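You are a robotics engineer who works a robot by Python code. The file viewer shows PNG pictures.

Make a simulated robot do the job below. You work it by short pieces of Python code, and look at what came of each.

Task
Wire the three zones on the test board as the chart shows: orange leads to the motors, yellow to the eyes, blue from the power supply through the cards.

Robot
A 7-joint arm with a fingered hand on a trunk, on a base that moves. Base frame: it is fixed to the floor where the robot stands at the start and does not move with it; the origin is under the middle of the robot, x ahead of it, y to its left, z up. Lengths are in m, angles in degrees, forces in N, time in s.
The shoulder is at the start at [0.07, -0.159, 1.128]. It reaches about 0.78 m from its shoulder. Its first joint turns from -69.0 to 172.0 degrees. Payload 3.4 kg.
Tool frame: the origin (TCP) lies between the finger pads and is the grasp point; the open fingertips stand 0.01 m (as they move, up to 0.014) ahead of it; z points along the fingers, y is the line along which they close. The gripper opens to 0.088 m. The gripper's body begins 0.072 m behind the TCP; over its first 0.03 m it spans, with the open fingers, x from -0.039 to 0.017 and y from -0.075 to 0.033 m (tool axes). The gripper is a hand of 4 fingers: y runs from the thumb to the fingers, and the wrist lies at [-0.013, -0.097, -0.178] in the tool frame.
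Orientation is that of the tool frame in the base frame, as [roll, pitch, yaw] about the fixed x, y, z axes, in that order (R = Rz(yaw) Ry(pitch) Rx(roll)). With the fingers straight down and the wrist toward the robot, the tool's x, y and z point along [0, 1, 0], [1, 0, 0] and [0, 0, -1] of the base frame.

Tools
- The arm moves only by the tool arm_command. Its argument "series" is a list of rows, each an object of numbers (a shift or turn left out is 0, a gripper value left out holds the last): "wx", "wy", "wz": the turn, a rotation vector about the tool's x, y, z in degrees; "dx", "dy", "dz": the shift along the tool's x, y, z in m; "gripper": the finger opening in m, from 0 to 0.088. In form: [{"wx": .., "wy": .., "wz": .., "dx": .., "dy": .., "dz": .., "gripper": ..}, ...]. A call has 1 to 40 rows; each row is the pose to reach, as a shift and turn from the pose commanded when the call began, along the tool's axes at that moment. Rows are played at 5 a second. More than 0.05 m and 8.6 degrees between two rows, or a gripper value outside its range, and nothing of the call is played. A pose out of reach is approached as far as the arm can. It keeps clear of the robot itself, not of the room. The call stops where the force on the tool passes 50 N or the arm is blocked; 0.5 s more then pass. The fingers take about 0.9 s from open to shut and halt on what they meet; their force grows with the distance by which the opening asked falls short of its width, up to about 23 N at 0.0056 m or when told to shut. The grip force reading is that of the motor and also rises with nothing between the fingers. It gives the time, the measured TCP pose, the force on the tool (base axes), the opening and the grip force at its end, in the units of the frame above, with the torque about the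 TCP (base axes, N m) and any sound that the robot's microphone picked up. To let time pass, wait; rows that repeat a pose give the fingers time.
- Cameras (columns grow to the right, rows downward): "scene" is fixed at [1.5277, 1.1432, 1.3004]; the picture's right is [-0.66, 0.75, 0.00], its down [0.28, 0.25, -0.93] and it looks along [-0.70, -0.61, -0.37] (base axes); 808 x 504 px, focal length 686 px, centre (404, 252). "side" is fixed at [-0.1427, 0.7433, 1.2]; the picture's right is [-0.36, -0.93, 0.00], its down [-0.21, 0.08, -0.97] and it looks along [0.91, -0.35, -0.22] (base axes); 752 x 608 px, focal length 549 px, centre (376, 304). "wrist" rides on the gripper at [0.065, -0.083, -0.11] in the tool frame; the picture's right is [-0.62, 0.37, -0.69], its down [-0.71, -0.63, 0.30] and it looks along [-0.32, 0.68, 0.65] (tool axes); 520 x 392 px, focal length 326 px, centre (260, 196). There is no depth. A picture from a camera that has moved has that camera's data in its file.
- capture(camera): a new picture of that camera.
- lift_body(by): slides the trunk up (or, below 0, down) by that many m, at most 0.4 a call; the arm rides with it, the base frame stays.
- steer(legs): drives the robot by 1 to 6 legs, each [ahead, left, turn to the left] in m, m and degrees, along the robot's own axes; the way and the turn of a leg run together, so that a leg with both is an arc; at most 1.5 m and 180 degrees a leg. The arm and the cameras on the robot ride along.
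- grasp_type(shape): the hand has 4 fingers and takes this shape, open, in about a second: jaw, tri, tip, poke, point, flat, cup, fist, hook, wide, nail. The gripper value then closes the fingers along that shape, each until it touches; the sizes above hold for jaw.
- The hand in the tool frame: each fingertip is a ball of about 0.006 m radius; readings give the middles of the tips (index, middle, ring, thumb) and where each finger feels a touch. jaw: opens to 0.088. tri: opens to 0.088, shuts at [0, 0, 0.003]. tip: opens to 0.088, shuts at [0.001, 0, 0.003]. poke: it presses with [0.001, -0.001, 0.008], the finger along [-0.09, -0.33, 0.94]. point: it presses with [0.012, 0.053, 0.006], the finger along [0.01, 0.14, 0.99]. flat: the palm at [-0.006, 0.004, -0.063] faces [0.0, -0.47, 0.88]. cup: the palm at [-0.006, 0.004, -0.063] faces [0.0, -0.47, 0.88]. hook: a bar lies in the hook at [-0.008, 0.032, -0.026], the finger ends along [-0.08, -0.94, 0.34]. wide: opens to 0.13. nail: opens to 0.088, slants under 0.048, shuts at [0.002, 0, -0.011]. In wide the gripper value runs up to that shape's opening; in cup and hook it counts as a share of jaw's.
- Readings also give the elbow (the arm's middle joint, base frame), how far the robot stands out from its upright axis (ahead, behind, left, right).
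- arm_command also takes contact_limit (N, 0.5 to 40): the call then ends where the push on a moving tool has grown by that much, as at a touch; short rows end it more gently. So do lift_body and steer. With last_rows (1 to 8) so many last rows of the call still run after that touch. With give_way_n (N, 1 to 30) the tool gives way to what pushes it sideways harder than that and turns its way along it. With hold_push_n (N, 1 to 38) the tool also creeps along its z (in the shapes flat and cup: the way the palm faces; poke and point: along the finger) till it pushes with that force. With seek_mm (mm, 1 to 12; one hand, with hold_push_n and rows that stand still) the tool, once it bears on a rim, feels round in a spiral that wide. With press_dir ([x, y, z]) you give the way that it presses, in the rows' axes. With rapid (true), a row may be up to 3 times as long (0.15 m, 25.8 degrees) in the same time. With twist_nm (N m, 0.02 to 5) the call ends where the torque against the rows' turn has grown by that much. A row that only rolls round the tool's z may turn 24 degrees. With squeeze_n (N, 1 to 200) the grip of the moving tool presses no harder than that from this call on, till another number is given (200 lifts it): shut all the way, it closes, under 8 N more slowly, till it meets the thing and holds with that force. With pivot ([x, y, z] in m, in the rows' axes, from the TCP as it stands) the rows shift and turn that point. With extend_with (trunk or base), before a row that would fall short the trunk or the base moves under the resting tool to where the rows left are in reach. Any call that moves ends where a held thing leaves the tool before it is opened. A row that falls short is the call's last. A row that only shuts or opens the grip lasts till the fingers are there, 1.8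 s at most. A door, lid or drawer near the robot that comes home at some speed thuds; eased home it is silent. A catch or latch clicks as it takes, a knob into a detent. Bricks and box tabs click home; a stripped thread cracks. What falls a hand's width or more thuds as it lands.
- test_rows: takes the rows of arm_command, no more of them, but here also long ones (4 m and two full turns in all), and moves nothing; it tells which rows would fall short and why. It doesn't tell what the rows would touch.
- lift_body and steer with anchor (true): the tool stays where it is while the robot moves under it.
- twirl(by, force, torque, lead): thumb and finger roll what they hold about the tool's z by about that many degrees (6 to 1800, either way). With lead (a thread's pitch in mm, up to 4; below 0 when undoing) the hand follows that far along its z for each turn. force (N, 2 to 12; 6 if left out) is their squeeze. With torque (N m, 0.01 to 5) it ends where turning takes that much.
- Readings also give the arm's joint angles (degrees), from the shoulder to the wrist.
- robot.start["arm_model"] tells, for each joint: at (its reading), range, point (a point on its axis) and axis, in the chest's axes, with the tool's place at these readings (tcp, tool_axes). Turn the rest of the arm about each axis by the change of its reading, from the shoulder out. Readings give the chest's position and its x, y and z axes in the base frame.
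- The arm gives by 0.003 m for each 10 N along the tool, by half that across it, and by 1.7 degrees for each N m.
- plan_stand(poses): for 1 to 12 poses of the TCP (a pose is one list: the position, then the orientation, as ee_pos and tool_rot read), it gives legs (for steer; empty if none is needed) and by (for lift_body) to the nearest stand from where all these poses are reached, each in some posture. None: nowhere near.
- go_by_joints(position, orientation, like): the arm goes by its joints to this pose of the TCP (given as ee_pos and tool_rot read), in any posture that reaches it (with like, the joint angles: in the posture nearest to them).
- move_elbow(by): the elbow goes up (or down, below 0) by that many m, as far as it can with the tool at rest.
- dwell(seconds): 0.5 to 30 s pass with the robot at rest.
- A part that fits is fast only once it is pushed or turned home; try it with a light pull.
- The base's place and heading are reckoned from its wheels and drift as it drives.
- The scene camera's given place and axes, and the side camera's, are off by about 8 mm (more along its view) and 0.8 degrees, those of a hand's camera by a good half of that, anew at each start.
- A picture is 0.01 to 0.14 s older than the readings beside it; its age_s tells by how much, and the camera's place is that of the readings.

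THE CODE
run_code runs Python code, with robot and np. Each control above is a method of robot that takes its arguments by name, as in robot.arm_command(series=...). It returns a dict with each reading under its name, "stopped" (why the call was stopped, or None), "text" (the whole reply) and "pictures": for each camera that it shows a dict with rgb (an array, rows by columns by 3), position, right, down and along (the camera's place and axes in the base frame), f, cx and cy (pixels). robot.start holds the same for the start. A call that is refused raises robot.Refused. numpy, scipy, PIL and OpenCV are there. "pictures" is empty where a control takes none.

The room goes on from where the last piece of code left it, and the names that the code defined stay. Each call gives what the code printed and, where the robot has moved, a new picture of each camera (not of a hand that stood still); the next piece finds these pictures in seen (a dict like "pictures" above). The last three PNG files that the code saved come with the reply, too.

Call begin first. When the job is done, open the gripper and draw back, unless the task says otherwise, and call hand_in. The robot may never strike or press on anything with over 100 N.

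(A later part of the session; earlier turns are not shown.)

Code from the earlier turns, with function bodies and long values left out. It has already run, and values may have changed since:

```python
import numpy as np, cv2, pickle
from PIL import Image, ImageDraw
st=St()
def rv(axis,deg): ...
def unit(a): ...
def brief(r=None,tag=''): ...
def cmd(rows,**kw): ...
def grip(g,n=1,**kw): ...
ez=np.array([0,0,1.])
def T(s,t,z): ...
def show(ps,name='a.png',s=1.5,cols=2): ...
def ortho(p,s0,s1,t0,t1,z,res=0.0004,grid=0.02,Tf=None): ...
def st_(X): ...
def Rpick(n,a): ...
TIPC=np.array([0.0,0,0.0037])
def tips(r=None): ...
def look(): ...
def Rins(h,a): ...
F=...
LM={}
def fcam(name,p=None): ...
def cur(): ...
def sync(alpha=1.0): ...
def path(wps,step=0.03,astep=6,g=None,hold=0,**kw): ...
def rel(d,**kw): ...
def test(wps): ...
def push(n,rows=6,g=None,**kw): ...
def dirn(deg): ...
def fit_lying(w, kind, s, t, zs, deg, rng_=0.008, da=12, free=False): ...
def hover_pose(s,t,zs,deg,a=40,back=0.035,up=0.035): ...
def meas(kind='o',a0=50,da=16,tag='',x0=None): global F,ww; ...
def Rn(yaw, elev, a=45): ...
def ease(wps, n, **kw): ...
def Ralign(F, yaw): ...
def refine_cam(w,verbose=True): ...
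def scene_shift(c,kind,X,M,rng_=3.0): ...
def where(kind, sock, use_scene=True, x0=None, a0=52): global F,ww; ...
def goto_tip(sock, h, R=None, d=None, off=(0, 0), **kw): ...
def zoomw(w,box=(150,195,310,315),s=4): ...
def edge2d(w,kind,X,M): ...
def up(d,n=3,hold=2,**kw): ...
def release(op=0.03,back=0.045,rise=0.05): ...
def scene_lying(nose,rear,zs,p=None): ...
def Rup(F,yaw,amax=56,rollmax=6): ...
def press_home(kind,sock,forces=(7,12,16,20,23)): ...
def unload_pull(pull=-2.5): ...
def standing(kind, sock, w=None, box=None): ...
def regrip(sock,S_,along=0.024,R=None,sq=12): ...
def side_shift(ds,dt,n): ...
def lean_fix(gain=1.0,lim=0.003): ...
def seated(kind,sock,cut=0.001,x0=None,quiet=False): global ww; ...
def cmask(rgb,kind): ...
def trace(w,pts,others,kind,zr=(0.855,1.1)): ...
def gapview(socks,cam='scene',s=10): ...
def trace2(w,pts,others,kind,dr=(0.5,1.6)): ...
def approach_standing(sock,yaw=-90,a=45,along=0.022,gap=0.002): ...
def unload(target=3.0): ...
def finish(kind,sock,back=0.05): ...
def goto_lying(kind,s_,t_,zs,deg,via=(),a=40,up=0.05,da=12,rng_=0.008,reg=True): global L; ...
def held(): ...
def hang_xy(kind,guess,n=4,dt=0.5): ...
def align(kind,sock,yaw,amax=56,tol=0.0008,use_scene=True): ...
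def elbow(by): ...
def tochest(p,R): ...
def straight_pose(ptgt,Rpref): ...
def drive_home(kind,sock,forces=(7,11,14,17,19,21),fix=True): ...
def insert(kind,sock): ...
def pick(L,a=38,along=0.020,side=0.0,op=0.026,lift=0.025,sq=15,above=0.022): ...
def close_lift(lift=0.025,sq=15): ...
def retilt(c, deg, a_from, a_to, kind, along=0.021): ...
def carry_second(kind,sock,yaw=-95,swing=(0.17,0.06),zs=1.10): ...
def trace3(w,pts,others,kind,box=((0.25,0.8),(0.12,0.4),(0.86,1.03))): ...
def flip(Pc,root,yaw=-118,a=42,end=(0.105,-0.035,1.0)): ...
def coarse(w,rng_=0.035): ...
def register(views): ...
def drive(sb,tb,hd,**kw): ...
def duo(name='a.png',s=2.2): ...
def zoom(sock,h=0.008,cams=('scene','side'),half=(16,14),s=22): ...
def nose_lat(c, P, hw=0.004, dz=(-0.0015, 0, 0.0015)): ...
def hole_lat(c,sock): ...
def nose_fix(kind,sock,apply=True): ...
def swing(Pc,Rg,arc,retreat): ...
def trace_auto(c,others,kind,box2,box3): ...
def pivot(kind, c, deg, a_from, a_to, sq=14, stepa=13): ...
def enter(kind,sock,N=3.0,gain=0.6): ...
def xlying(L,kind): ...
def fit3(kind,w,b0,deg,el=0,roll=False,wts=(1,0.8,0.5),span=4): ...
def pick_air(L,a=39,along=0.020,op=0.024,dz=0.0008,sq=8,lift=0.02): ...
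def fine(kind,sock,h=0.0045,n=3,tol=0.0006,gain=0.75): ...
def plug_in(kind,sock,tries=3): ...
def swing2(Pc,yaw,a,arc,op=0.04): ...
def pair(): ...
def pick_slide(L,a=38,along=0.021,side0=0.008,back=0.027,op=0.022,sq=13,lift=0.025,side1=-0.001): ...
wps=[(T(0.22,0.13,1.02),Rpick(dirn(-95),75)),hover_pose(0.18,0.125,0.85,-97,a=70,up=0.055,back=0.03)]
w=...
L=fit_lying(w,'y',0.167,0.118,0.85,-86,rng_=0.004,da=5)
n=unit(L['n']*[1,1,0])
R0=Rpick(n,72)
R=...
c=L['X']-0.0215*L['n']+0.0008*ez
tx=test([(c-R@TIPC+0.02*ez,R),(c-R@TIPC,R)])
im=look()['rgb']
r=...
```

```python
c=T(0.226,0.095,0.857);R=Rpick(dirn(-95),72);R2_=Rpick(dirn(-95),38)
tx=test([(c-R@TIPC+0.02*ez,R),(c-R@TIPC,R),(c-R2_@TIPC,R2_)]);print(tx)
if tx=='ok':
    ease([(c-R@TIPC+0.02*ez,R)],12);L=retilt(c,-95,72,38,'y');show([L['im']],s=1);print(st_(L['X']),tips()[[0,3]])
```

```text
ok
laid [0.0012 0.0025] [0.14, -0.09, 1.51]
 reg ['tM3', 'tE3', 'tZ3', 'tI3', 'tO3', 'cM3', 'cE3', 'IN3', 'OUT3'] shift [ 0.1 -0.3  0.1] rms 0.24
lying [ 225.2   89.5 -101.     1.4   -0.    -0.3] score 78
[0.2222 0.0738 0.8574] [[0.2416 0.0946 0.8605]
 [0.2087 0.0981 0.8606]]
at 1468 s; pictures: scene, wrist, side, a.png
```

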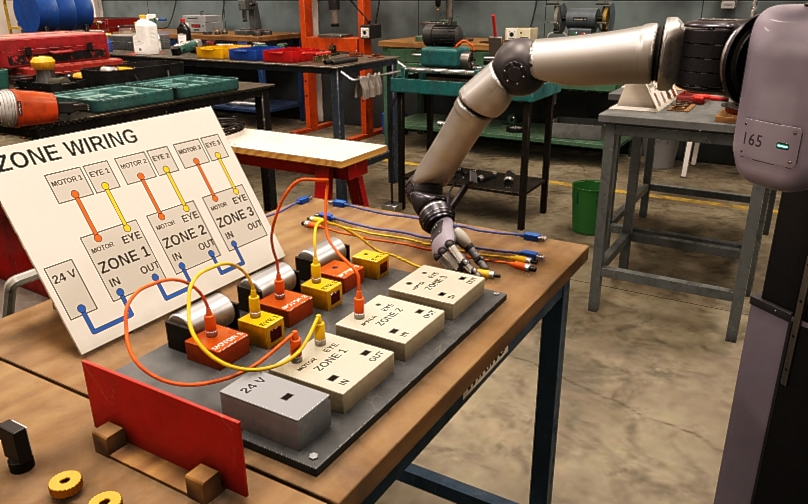

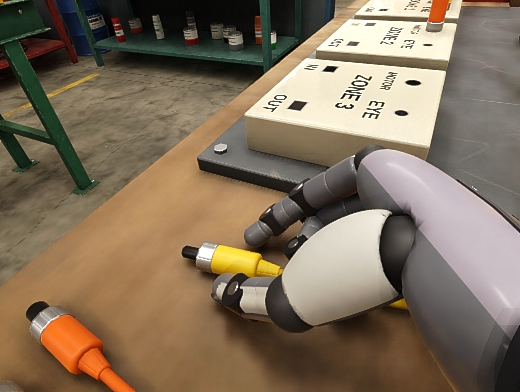

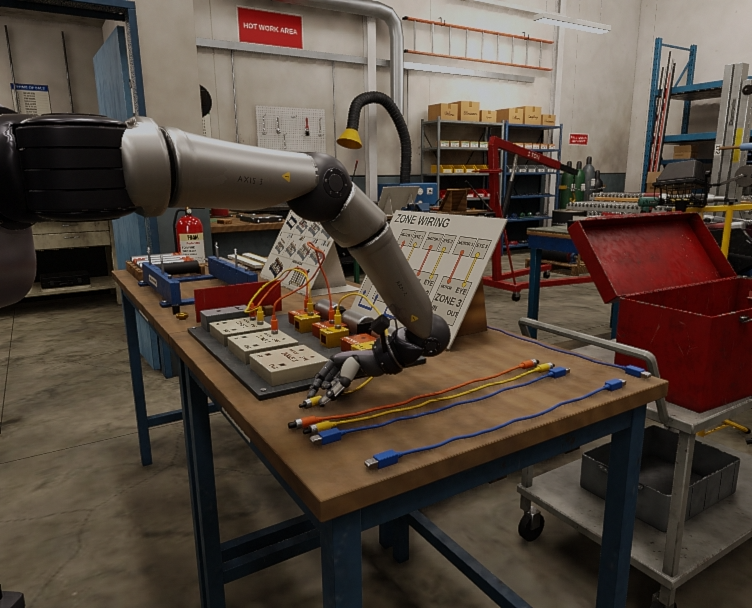

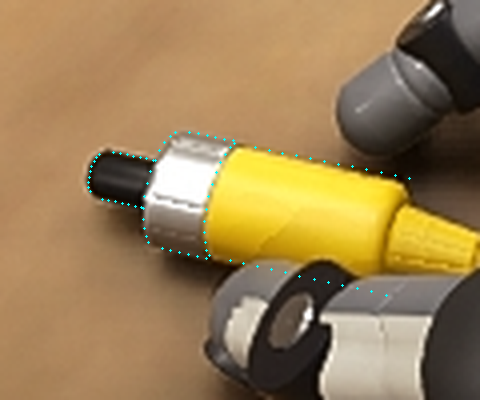

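```python
import inspect
print(L)
duo()
```

```text
{'X': array([0.6554, 0.5831, 0.8574]), 'M': array([[ 0.005 ,  0.9085, -0.418 ],
       [-0.0247,  0.4179,  0.9081],
       [ 0.9997,  0.0058,  0.0246]]), 'n': array([-0.418 ,  0.9081,  0.0246]), 'x': array([ 225.2161,   89.5066, -100.9629,    1.4083,   -0.0187,   -0.3301]), 'score': np.float64(77.67563199528638), 'kind': 'y', 'im': array([[[194, 151, 102],
        [194, 151, 102],
        [194, 151, 102],
        ...,
        [127, 123, 121],
        [127, 123, 121],
        [127, 123, 121]],

       [[194, 151, 102],
        [194, 151, 102],
        [194, 151, 102],
        ...,
        [127, 123, 121],
        [127, 123, 121],
        [127, 123, 121]],

       [[194, 151, 102],
        [194, 151, 102],
        [194, 151, 102],
        ...,
        [127, 123, 121],
        [127, 123, 121],
        [127, 123, 121]],

       ...,

       [[166, 128,  86],
        [166, 128,  86],
        [166, 128,  86],
        ...,
        [ 66,  60,  56],
        [ 66,  60,  56],
        [ 66,  60,  56]],

       [[166, 128,  86],
        [166, 128,  86],
        [166, 128,  86],
        ...,
        [ 66,  60,  56],
        [ 66,  60,  56],
        [ 66,  60,  56]],

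       [[166, 128,  86],
        [166, 128,  86],
        [166, 128,  86],
        ...,
        [ 66,  60,  56],
        [ 66,  60,  56],
        [ 66,  60,  56]]], shape=(400, 480, 3), dtype=uint8)}
at 1468 s; pictures: a.png
```

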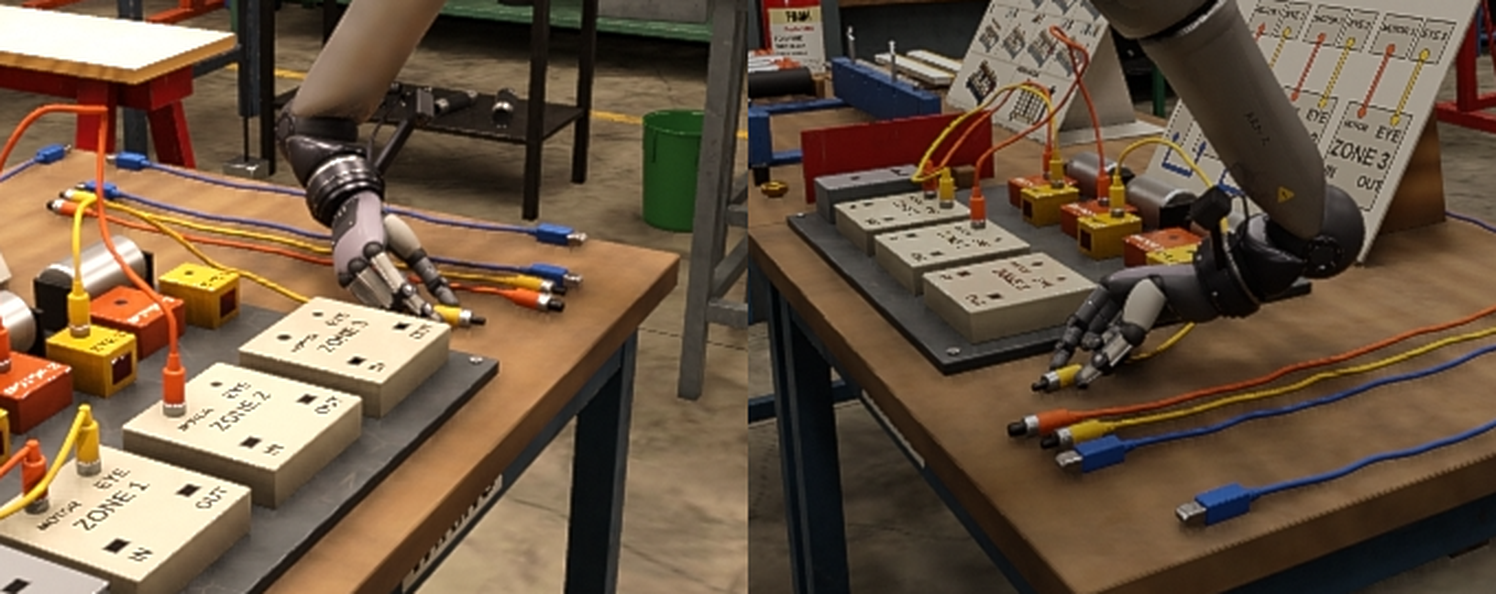

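```python
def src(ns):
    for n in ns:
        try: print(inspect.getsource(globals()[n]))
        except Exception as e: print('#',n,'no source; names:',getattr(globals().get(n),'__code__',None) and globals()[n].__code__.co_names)
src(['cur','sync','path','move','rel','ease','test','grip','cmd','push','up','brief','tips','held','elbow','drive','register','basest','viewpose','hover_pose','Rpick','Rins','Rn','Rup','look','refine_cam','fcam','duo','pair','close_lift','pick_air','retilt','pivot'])
print(TIPC)
```

```text
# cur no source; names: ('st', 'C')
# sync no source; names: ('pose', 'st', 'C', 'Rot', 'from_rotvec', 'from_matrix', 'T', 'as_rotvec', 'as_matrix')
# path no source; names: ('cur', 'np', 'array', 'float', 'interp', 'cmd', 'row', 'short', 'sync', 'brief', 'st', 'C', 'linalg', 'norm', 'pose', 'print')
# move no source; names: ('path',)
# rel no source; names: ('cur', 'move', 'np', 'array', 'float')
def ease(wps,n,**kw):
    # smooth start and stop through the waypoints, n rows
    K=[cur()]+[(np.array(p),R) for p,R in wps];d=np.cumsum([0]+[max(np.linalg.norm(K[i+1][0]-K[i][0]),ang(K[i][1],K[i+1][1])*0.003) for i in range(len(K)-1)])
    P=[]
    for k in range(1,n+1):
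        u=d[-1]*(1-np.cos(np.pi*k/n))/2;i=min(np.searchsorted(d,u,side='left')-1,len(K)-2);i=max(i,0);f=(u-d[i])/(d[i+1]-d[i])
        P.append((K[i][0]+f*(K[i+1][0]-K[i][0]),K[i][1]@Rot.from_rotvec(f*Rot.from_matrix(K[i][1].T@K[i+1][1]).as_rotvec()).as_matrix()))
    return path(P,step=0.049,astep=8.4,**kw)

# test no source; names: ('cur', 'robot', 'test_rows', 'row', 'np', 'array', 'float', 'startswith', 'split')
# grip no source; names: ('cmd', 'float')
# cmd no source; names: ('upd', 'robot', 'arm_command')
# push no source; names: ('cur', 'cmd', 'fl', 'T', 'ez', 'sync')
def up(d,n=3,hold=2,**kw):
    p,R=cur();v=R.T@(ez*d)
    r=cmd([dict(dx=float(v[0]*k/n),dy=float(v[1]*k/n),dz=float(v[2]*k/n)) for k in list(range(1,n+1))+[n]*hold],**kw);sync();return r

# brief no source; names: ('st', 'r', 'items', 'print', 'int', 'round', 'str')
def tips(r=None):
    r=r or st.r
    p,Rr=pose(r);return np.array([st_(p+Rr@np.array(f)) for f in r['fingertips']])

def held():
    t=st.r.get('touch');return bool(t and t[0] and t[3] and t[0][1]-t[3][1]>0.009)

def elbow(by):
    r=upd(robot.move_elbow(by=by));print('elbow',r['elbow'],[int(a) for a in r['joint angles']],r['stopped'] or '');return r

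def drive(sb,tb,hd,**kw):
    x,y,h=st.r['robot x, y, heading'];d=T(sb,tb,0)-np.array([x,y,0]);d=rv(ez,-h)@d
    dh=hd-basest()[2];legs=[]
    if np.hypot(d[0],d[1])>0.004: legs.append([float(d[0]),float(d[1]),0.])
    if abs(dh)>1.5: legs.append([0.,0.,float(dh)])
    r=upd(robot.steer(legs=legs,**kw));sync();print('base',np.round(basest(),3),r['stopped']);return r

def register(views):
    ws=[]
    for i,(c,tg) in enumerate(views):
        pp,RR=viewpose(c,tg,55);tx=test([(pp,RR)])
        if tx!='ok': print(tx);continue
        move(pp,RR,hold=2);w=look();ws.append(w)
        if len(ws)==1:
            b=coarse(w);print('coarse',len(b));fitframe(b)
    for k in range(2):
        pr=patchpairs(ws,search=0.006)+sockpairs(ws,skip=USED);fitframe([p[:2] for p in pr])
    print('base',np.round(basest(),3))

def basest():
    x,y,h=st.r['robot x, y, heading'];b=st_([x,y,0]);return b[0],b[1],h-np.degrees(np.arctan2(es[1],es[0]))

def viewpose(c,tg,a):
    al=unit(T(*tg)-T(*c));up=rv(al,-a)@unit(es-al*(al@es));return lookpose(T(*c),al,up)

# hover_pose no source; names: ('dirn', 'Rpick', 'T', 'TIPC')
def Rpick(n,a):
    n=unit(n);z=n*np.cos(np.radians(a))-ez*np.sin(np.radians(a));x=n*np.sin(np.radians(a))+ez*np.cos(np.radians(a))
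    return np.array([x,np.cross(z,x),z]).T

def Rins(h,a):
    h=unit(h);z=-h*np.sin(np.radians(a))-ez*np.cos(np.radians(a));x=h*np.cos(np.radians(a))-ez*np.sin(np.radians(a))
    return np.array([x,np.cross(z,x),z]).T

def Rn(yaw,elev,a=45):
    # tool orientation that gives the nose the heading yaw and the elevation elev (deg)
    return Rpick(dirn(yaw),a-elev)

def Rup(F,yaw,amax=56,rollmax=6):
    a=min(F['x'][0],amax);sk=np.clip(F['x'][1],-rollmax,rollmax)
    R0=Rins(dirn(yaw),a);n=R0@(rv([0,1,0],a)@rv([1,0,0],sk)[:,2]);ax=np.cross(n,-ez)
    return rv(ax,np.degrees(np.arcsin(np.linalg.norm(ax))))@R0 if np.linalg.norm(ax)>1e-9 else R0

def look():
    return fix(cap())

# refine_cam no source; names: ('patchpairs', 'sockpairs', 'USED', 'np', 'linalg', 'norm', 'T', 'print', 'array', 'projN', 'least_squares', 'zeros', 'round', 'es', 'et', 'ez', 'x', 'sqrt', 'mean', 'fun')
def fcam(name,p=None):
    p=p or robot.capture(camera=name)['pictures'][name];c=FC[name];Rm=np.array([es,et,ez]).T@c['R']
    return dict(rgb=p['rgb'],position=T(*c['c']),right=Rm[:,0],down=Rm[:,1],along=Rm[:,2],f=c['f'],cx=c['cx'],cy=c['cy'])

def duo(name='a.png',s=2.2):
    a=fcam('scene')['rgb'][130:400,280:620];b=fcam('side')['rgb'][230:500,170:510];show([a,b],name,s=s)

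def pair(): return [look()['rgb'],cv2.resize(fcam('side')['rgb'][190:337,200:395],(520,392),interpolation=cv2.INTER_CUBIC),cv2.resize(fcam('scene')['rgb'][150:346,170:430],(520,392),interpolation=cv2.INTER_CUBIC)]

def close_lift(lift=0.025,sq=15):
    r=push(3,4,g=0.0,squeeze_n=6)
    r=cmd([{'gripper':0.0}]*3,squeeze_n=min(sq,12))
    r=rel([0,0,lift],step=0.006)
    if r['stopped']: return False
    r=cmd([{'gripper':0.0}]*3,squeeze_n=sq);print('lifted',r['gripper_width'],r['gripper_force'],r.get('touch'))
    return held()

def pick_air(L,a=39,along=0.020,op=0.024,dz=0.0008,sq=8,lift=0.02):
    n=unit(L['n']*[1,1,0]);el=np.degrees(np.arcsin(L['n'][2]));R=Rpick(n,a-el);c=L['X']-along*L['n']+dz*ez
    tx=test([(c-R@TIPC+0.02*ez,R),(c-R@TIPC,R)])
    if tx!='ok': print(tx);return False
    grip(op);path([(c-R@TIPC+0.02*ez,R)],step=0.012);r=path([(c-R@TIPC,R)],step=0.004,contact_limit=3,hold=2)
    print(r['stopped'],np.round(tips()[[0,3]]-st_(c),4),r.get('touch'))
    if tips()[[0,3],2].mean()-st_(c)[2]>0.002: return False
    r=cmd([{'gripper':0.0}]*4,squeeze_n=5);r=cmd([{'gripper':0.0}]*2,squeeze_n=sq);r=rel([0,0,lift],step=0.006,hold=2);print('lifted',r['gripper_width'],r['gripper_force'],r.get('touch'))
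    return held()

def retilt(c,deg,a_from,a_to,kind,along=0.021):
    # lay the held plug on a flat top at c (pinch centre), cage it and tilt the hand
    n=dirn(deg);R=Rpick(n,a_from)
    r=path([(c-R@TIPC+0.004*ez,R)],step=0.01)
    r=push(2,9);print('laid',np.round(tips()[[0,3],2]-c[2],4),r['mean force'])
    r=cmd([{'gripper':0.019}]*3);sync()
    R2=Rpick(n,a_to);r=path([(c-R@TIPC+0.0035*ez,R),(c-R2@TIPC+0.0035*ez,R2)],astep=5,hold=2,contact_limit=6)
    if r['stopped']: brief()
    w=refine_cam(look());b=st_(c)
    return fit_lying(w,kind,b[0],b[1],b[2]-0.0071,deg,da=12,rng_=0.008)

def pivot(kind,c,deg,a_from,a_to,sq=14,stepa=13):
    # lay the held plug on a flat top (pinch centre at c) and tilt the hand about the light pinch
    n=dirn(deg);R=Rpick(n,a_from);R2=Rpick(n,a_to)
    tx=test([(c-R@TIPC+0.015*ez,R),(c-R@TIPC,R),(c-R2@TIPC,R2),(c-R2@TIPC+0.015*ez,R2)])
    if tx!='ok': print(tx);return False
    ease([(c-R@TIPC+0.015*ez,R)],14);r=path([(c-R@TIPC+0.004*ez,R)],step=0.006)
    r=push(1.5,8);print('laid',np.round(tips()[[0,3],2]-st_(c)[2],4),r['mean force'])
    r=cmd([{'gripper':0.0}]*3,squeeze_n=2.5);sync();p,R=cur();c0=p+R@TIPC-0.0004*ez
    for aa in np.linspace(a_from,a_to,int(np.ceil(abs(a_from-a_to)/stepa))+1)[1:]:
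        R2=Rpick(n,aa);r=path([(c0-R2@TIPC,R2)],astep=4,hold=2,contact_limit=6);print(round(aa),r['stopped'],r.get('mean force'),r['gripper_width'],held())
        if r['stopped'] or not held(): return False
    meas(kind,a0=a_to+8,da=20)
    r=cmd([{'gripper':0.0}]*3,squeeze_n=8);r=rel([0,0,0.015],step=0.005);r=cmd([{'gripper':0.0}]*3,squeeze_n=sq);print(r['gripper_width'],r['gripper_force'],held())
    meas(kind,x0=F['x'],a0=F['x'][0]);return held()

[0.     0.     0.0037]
at 1468 s; pictures: none, as the robot has not moved
```

```python
n=unit(L['n']*[1,1,0]);R=Rpick(n,38);c=L['X']-0.0215*L['n']
print(np.round(st_(c),4),np.round(tips(),4))
r=path([(c-R@TIPC+0.0028*ez,R)],step=0.004,astep=4,contact_limit=5,hold=2);print(r['stopped'])
w=refine_cam(look());b=st_(c);L=fit_lying(w,'y',b[0],b[1],0.85,-101,da=10,rng_=0.005)
print(np.round(tips(),4))
xlying(L,'y')
```

```text
[0.2263 0.0949 0.8568] [[0.2416 0.0946 0.8605]
 [0.2262 0.1357 0.8816]
 [0.2243 0.1484 0.8744]
 [0.2087 0.0981 0.8606]]
None
 reg ['tM3', 'tE3', 'tZ3', 'tI3', 'tO3', 'cM3', 'cE3', 'IN3', 'OUT3'] shift [ 0.3 -1.2 -0. ] rms 0.25
lying [ 224.9   89.7 -100.5    1.3   -0.     0. ] score 78
[[0.2417 0.0926 0.8588]
 [0.2305 0.1349 0.8803]
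 [0.2299 0.1477 0.8731]
 [0.2093 0.0994 0.859 ]]
at 1469 s; pictures: scene, wrist, side, a.png
```

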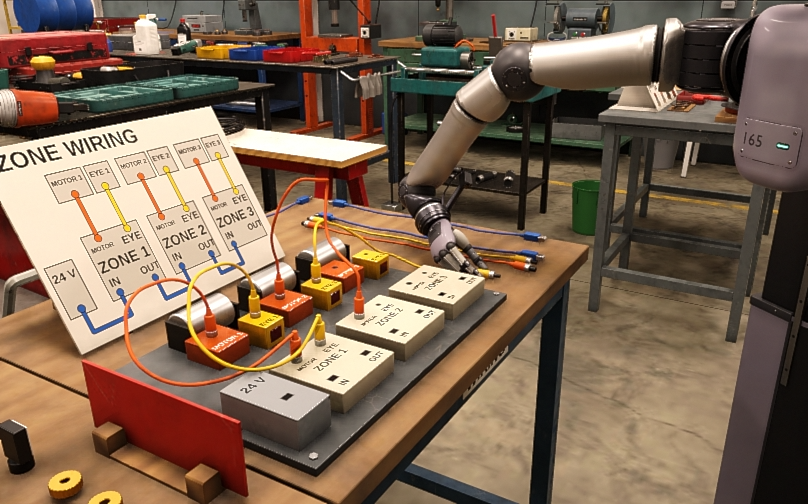

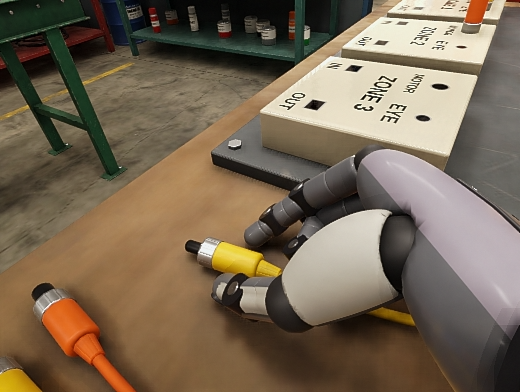

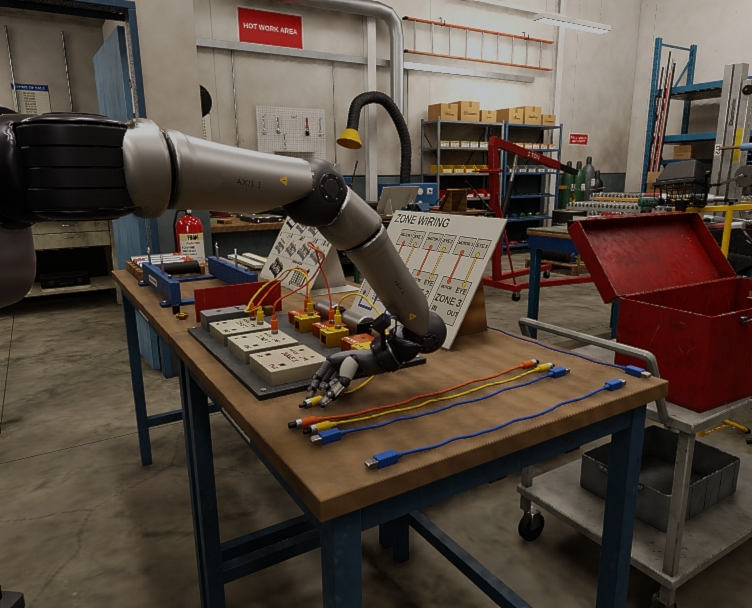

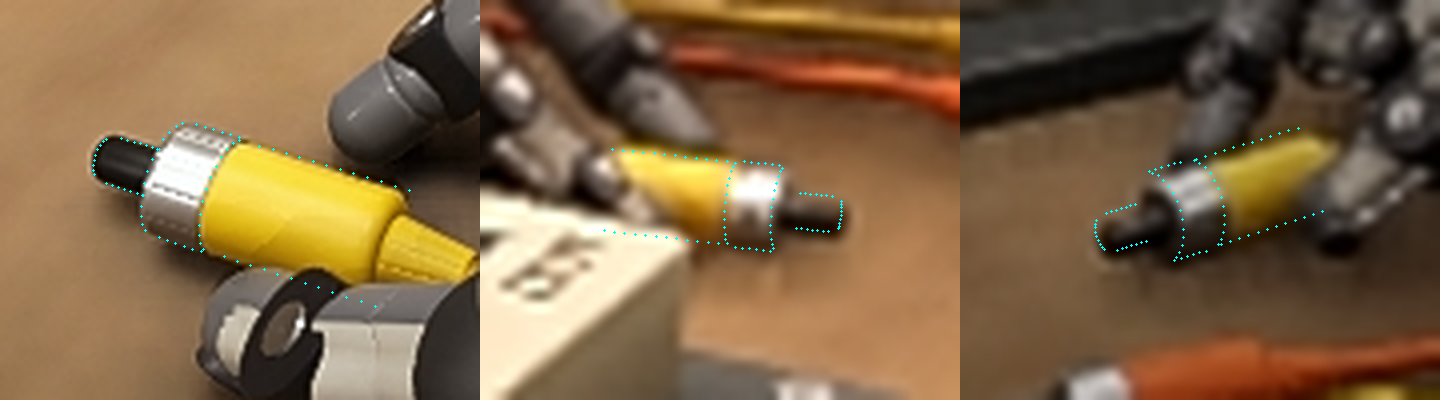

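```python
r=push(3,9);print('down',np.round(tips()[[0,3]],4),r.get('mean force'))
ok=close_lift(0.025,14);print(ok)
im=meas('y',a0=42);
show([im] if im is not None else [look()['rgb']],'b.png',s=1);duo()
```

```text
down [[0.2414 0.0927 0.8575]
 [0.2102 0.0969 0.8582]] [-0.05, -0.26, 1.42]
lifted 0.0009 5.8 [[0.0009, 0.0063, 0.0038], None, None, [-0.0008, -0.0081, 0.0043]]
True
 [41.3  6.4 -0.2 21.  -2.2 -0.9] 98 tip [0.2144 0.064  0.8811] n s,t,z [-0.299 -0.953  0.056]
at 1476 s; pictures: scene, wrist, side, b.png, a.png
```

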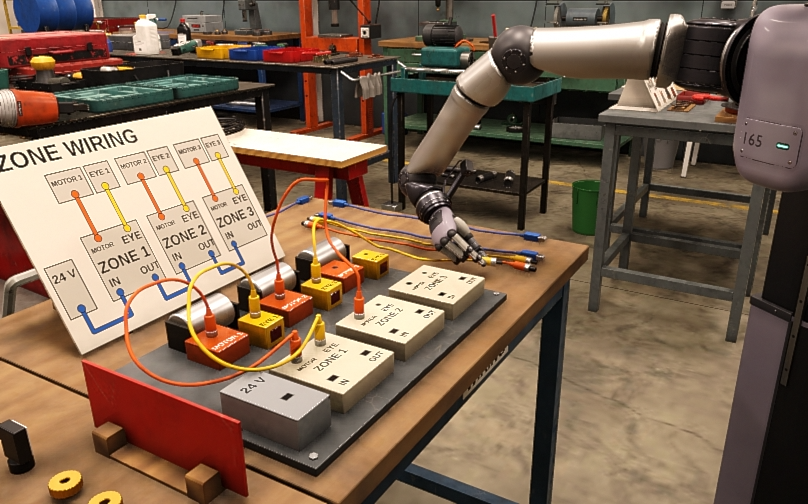

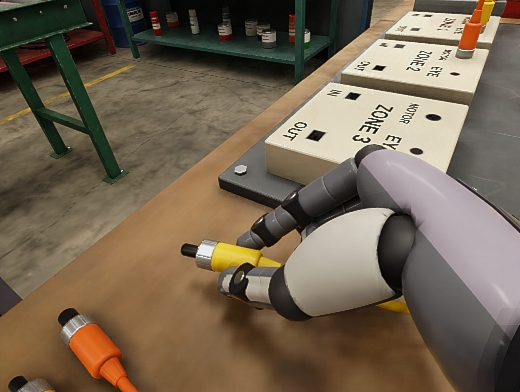

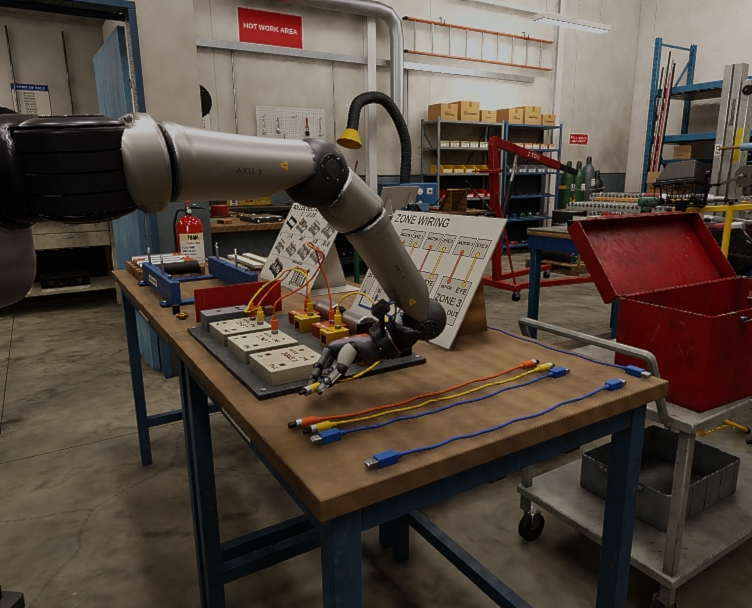

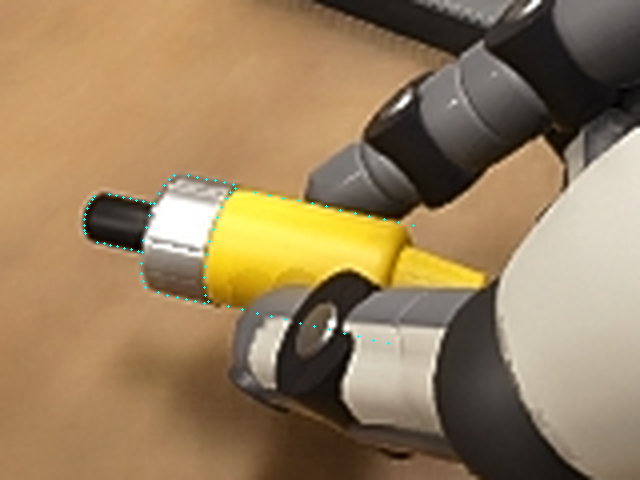

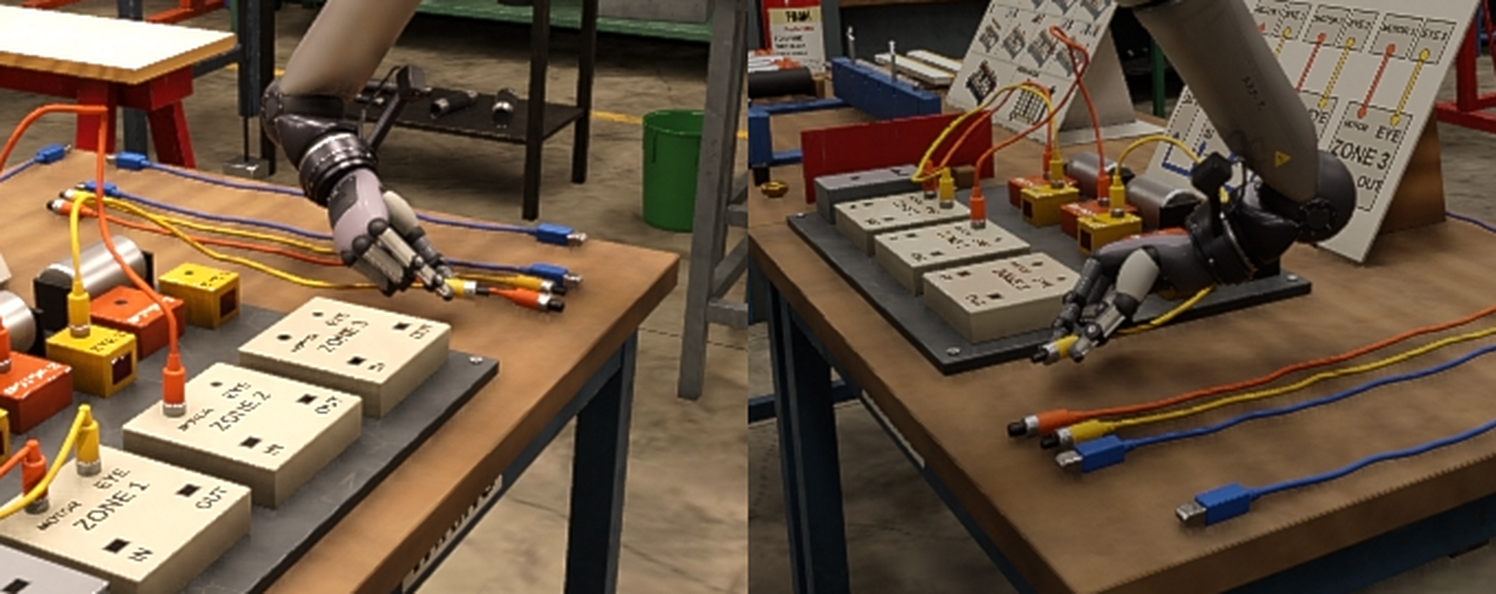

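```python
E2top=np.array([0.465,0.261,0.94])
W=[((0.24,0.11,0.97),Rn(-98,0,42)),((0.28,0.12,1.06),Rn(-80,8,42)),((0.35,0.13,1.15),Rn(-62,20,42)),((0.43,0.14,1.22),Rn(-50,28,42)),((0.50,0.14,1.24),Rn(-45,30,42))]
print([round(float(np.linalg.norm(np.array(p)-E2top)),3) for p,_ in W])
wps=[(T(*p),R) for p,R in W];tx=test(wps);print(tx)
if tx=='ok':
    r=ease(wps,32,hold=2);print(r['stopped'],r.get('mean force'),held(),[int(a) for a in r['joint angles']])
    meas('y',a0=42,x0=F['x'])
a=fcam('scene')['rgb'][20:400,150:620];b=fcam('side')['rgb'][90:470,120:590];show([a,b],'a.png',s=1.7)
```

```text
[0.273, 0.262, 0.273, 0.307, 0.325]
ok
None [-0.13, 0.33, -0.28] True [147, 22, -17, 89, 87, -63, -43]
 [42.3  6.3 -1.2 21.2 -2.4 -0.7] 96 tip [0.52   0.1153 1.2545] n s,t,z [ 0.525 -0.687  0.502]
at 1483 s; pictures: scene, wrist, side, a.png
```

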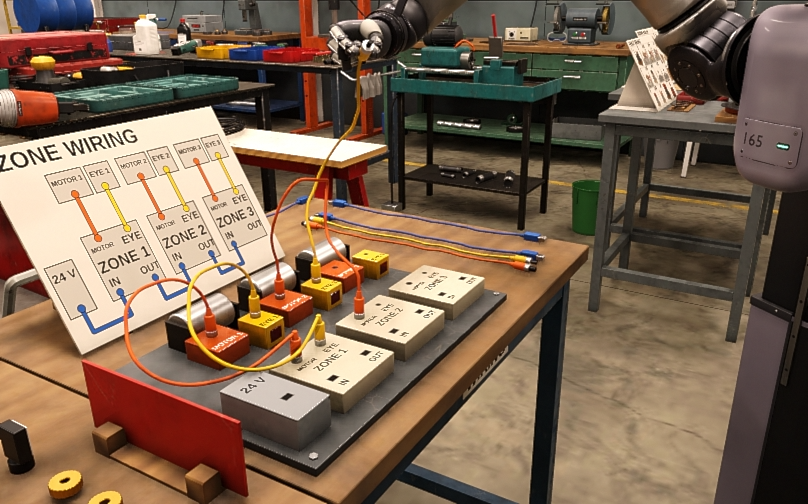

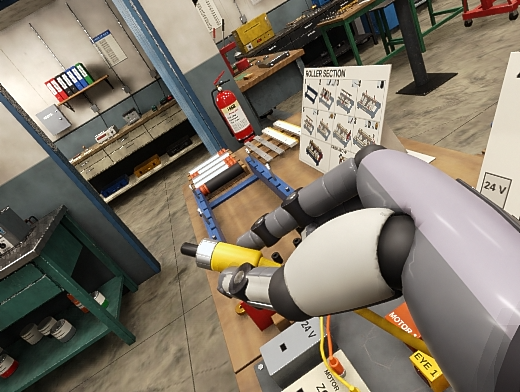

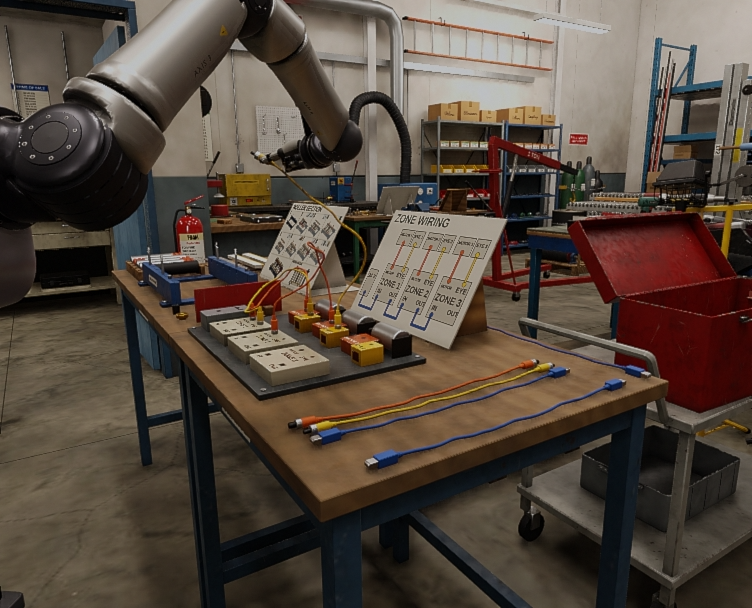

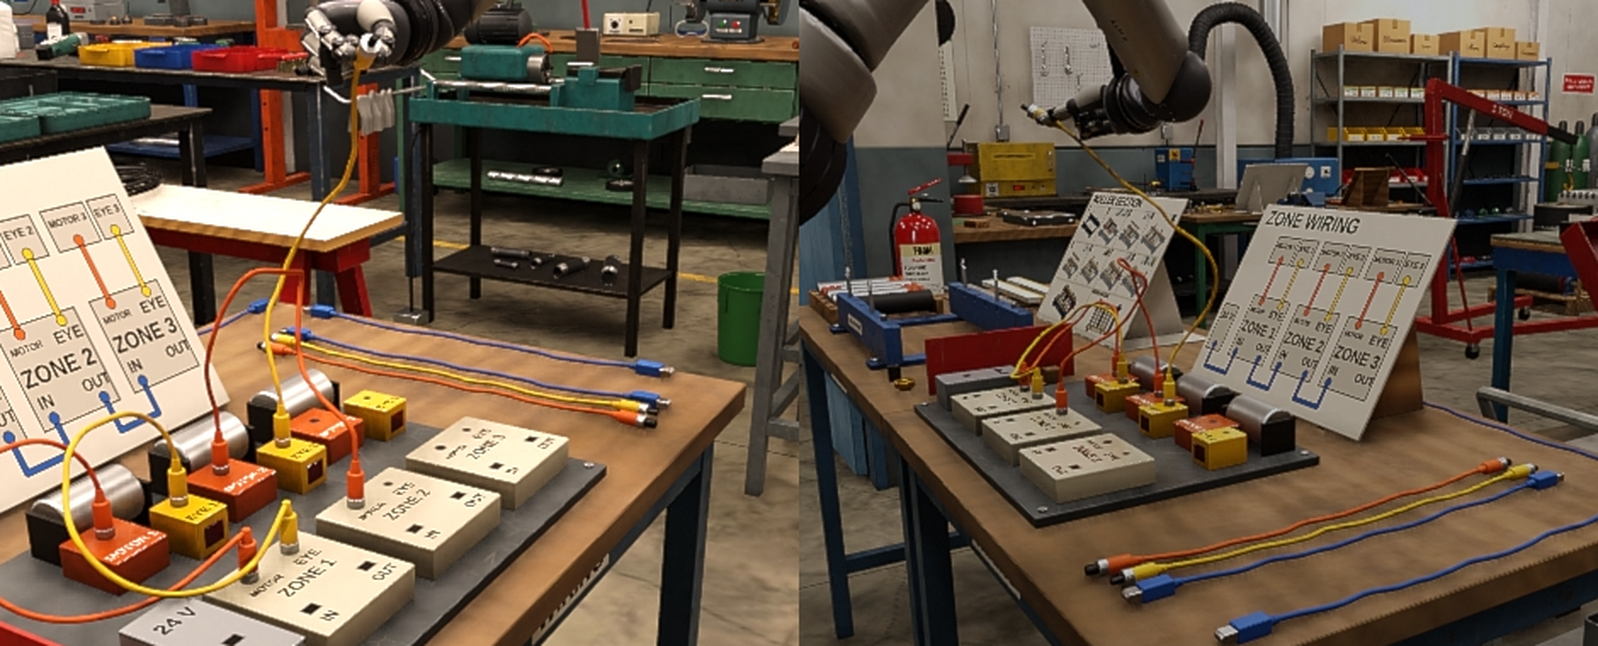

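```python
def wide(name='a.png',s=1.7):
    a=fcam('scene')['rgb'][20:420,130:600];b=fcam('side')['rgb'][90:490,120:590];show([a,b],name,s=s)
W=[((0.57,0.15,1.235),Rn(-45,25,42)),((0.63,0.15,1.20),Rn(-48,5,42)),((0.66,0.14,1.15),Rn(-55,-20,42))]
print([round(float(np.linalg.norm(np.array(p)-E2top)),3) for p,_ in W])
wps=[(T(*p),R) for p,R in W];tx=test(wps);print(tx)
if tx=='ok':
    r=ease(wps,22,hold=2);print(r['stopped'],r.get('mean force'),held(),[int(a) for a in r['joint angles']])
    meas('y',a0=42,x0=F['x'])
wide()
```

```text
[0.332, 0.327, 0.311]
ok
None [-0.2, -0.08, -0.14] True [117, -3, -24, 40, 63, -53, -21]
 [43.4  6.8 -0.1 20.9 -2.2 -0.8] 98 tip [0.6729 0.1106 1.1342] n s,t,z [ 0.442 -0.84  -0.314]
at 1490 s; pictures: scene, wrist, side, a.png
```

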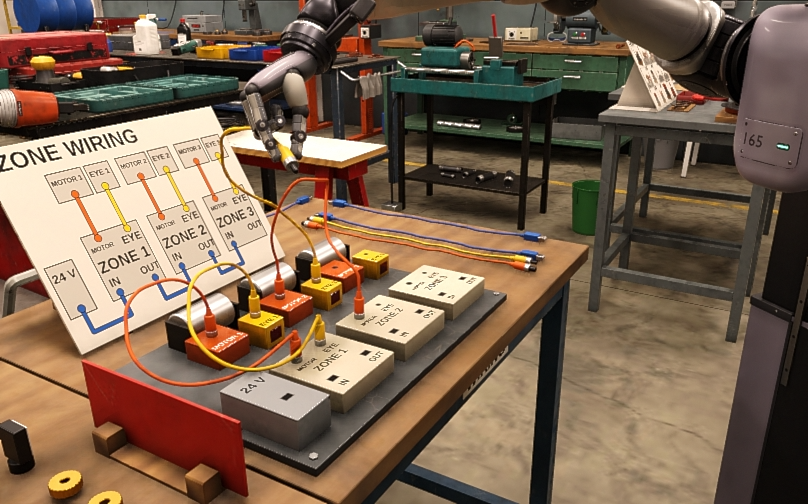

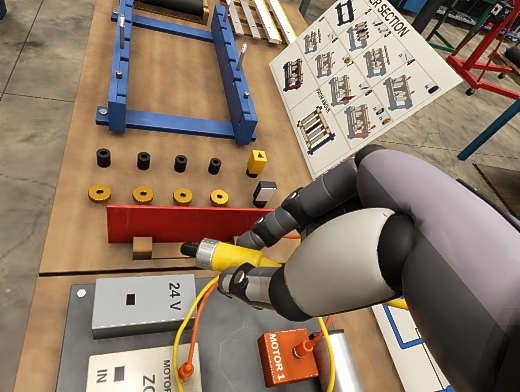

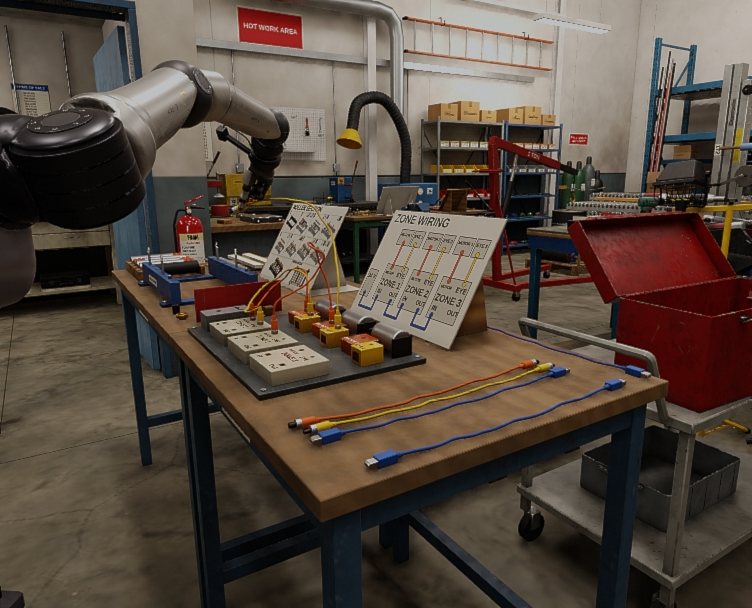

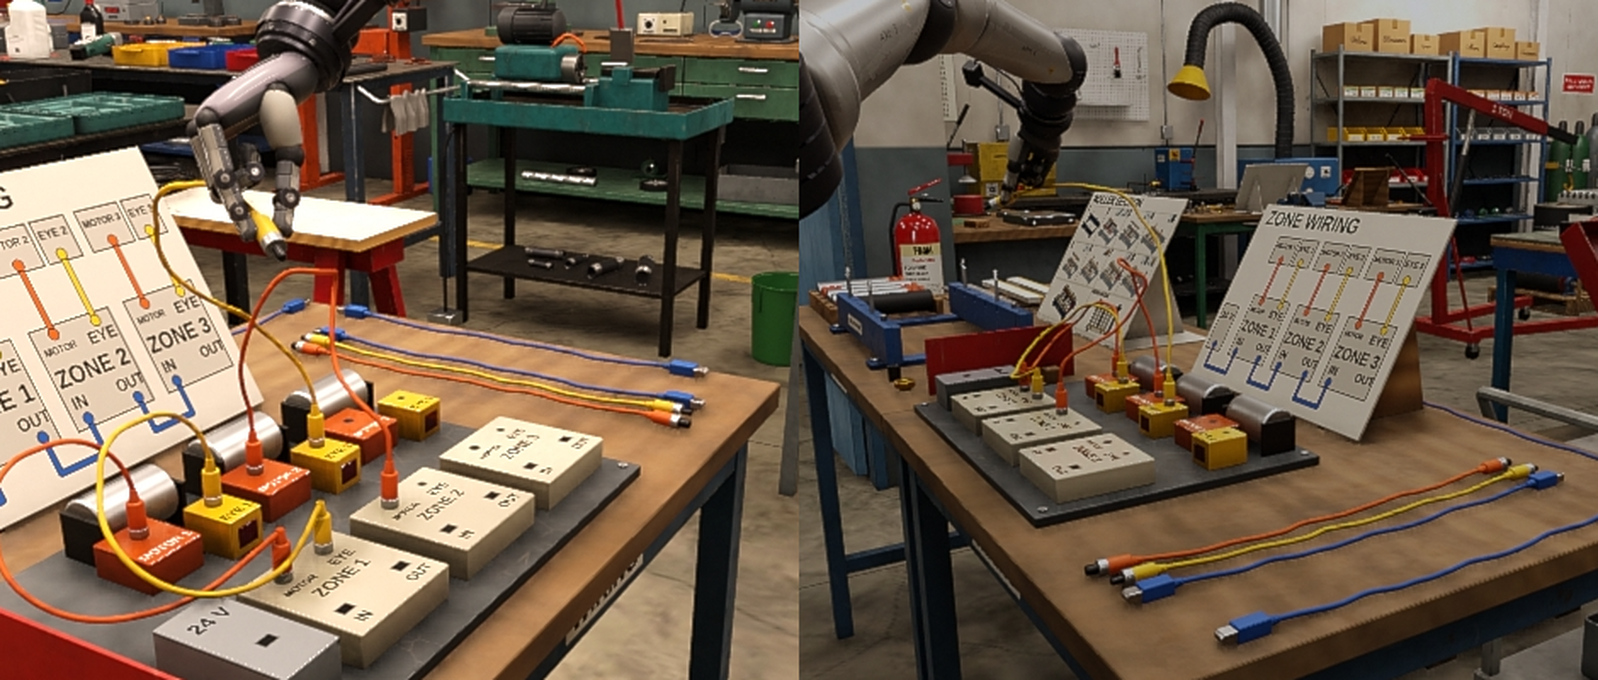

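```python
W=[((0.64,0.12,1.10),Rn(-66,-45,43)),((0.60,0.11,1.06),Rn(-78,-65,43))]
print([round(float(np.linalg.norm(np.array(p)-E2top)),3) for p,_ in W])
wps=[(T(*p),R) for p,R in W];tx=test(wps);print(tx)
if tx=='ok':
    r=ease(wps,18,hold=2);print(r['stopped'],r.get('mean force'),held(),[int(a) for a in r['joint angles']])
    elbow(0.25);sync()
    meas('y',a0=44,x0=F['x'])
wide()
```

```text
[0.276, 0.235]
ok
None [0.39, -0.2, -0.01] True [132, -14, -10, 80, 49, -16, -63]
elbow [0.7034, 0.7808, 1.3862] [133, -9, -4, 80, 27, -13, -47] 
 [44.   6.8 -0.3 20.9 -2.6 -0.9] 101 tip [0.5971 0.0984 1.0271] n s,t,z [-0.027 -0.448 -0.894]
at 1495 s; pictures: scene, wrist, side, a.png
```

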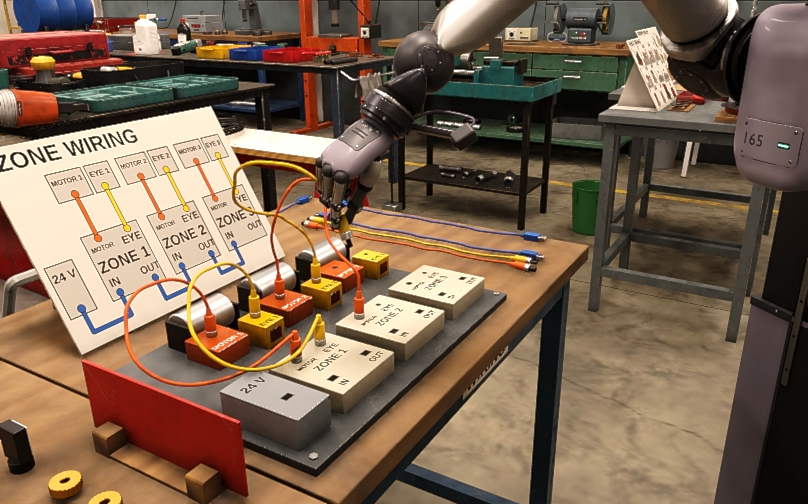

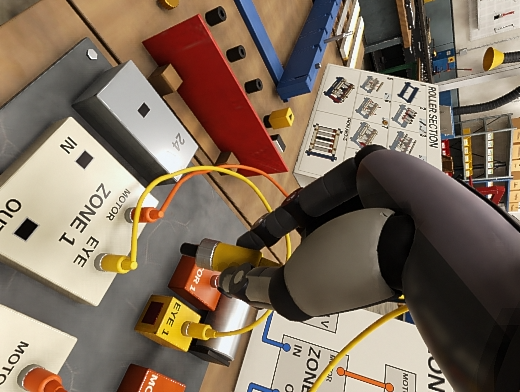

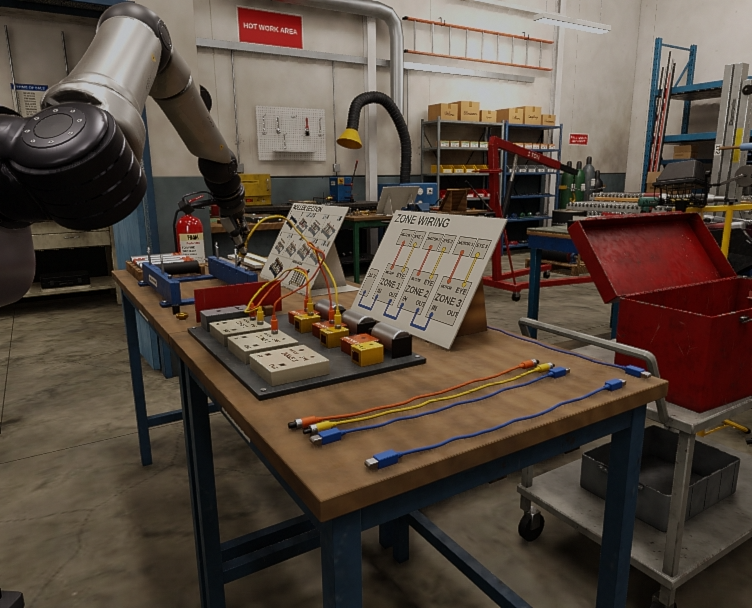

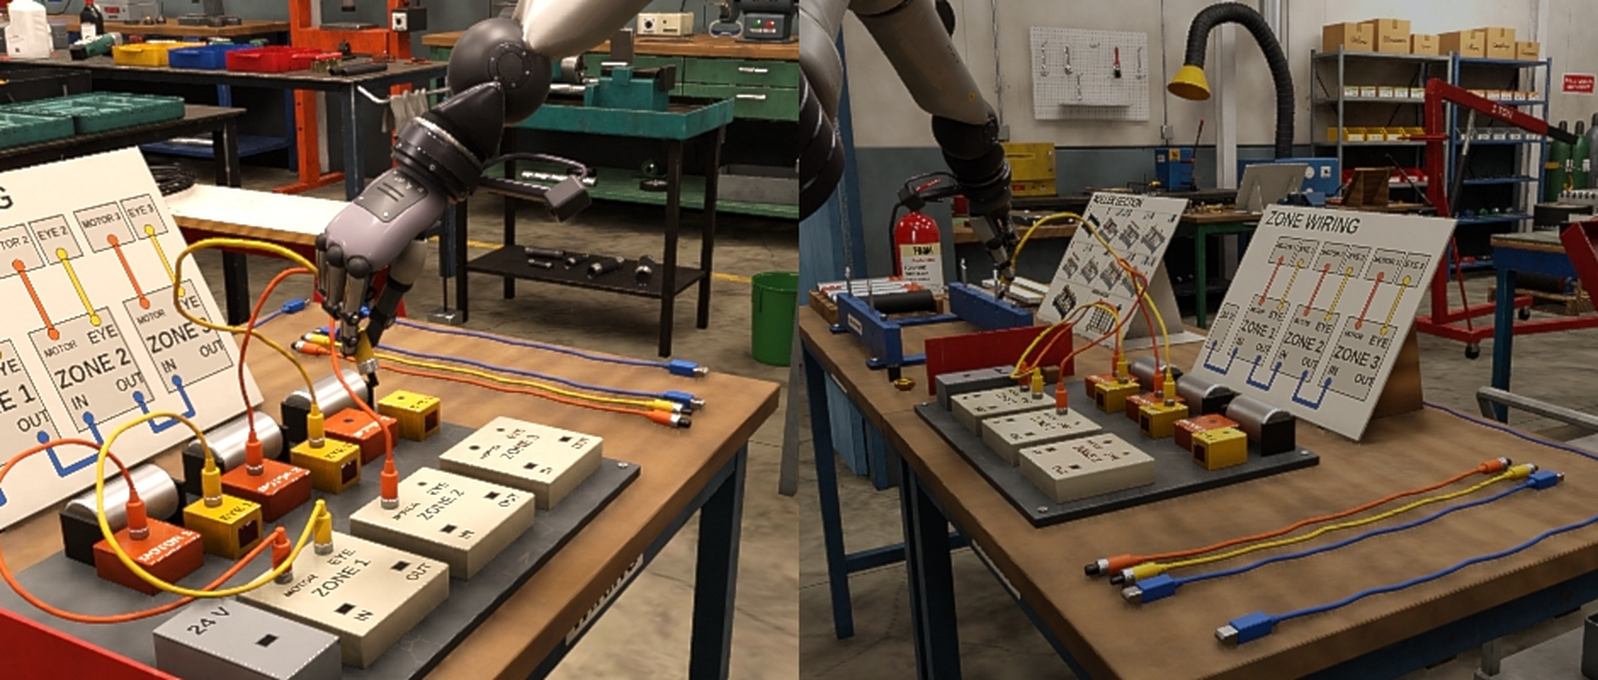

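```python
Ri=Rup(F,-95);S=T(*LM['cE2'])
wps=[(T(0.54,0.10,1.02),Rn(-88,-80,44)),(T(0.485,0.11,0.99),Ri),(S+0.03*ez-Ri@F['tip'],Ri)];tx=test(wps);print(tx)
if tx=='ok':
    r=ease(wps,22,hold=2);print(r['stopped'],r.get('mean force'),held(),[int(a) for a in r['joint angles']])
    where('y','cE2',x0=F['x'],a0=F['x'][0]);Image.fromarray(st.im).save('b.png')
wide()
```

```text
ok
None [-0.14, -0.03, 0.41] True [126, 11, -1, 112, -9, 44, -56]
 reg ['tM2', 'tE2', 'tZ2', 'tI2', 'tO2', 'bM2', 'bE2', 'tM1', 'tE1', 'tZ1', 'tO1', 'bE1', 'cE2', 'IN2', 'OUT2', 'IN1', 'OUT1'] shift [-0.1 -0.6  0.2] rms 0.35
 scene shift [-0.9  0.7] q 1.07
 fit [43.   6.9 -0.1 21.  -2.2 -0.9] 89 | tip-socket mm [-1.  -1.8 30. ] -> [-0.5 -1.1 29.7] | lean s,t [-0.9  0.8] | cam z 0.981
at 1500 s; pictures: scene, wrist, side, b.png, a.png
```

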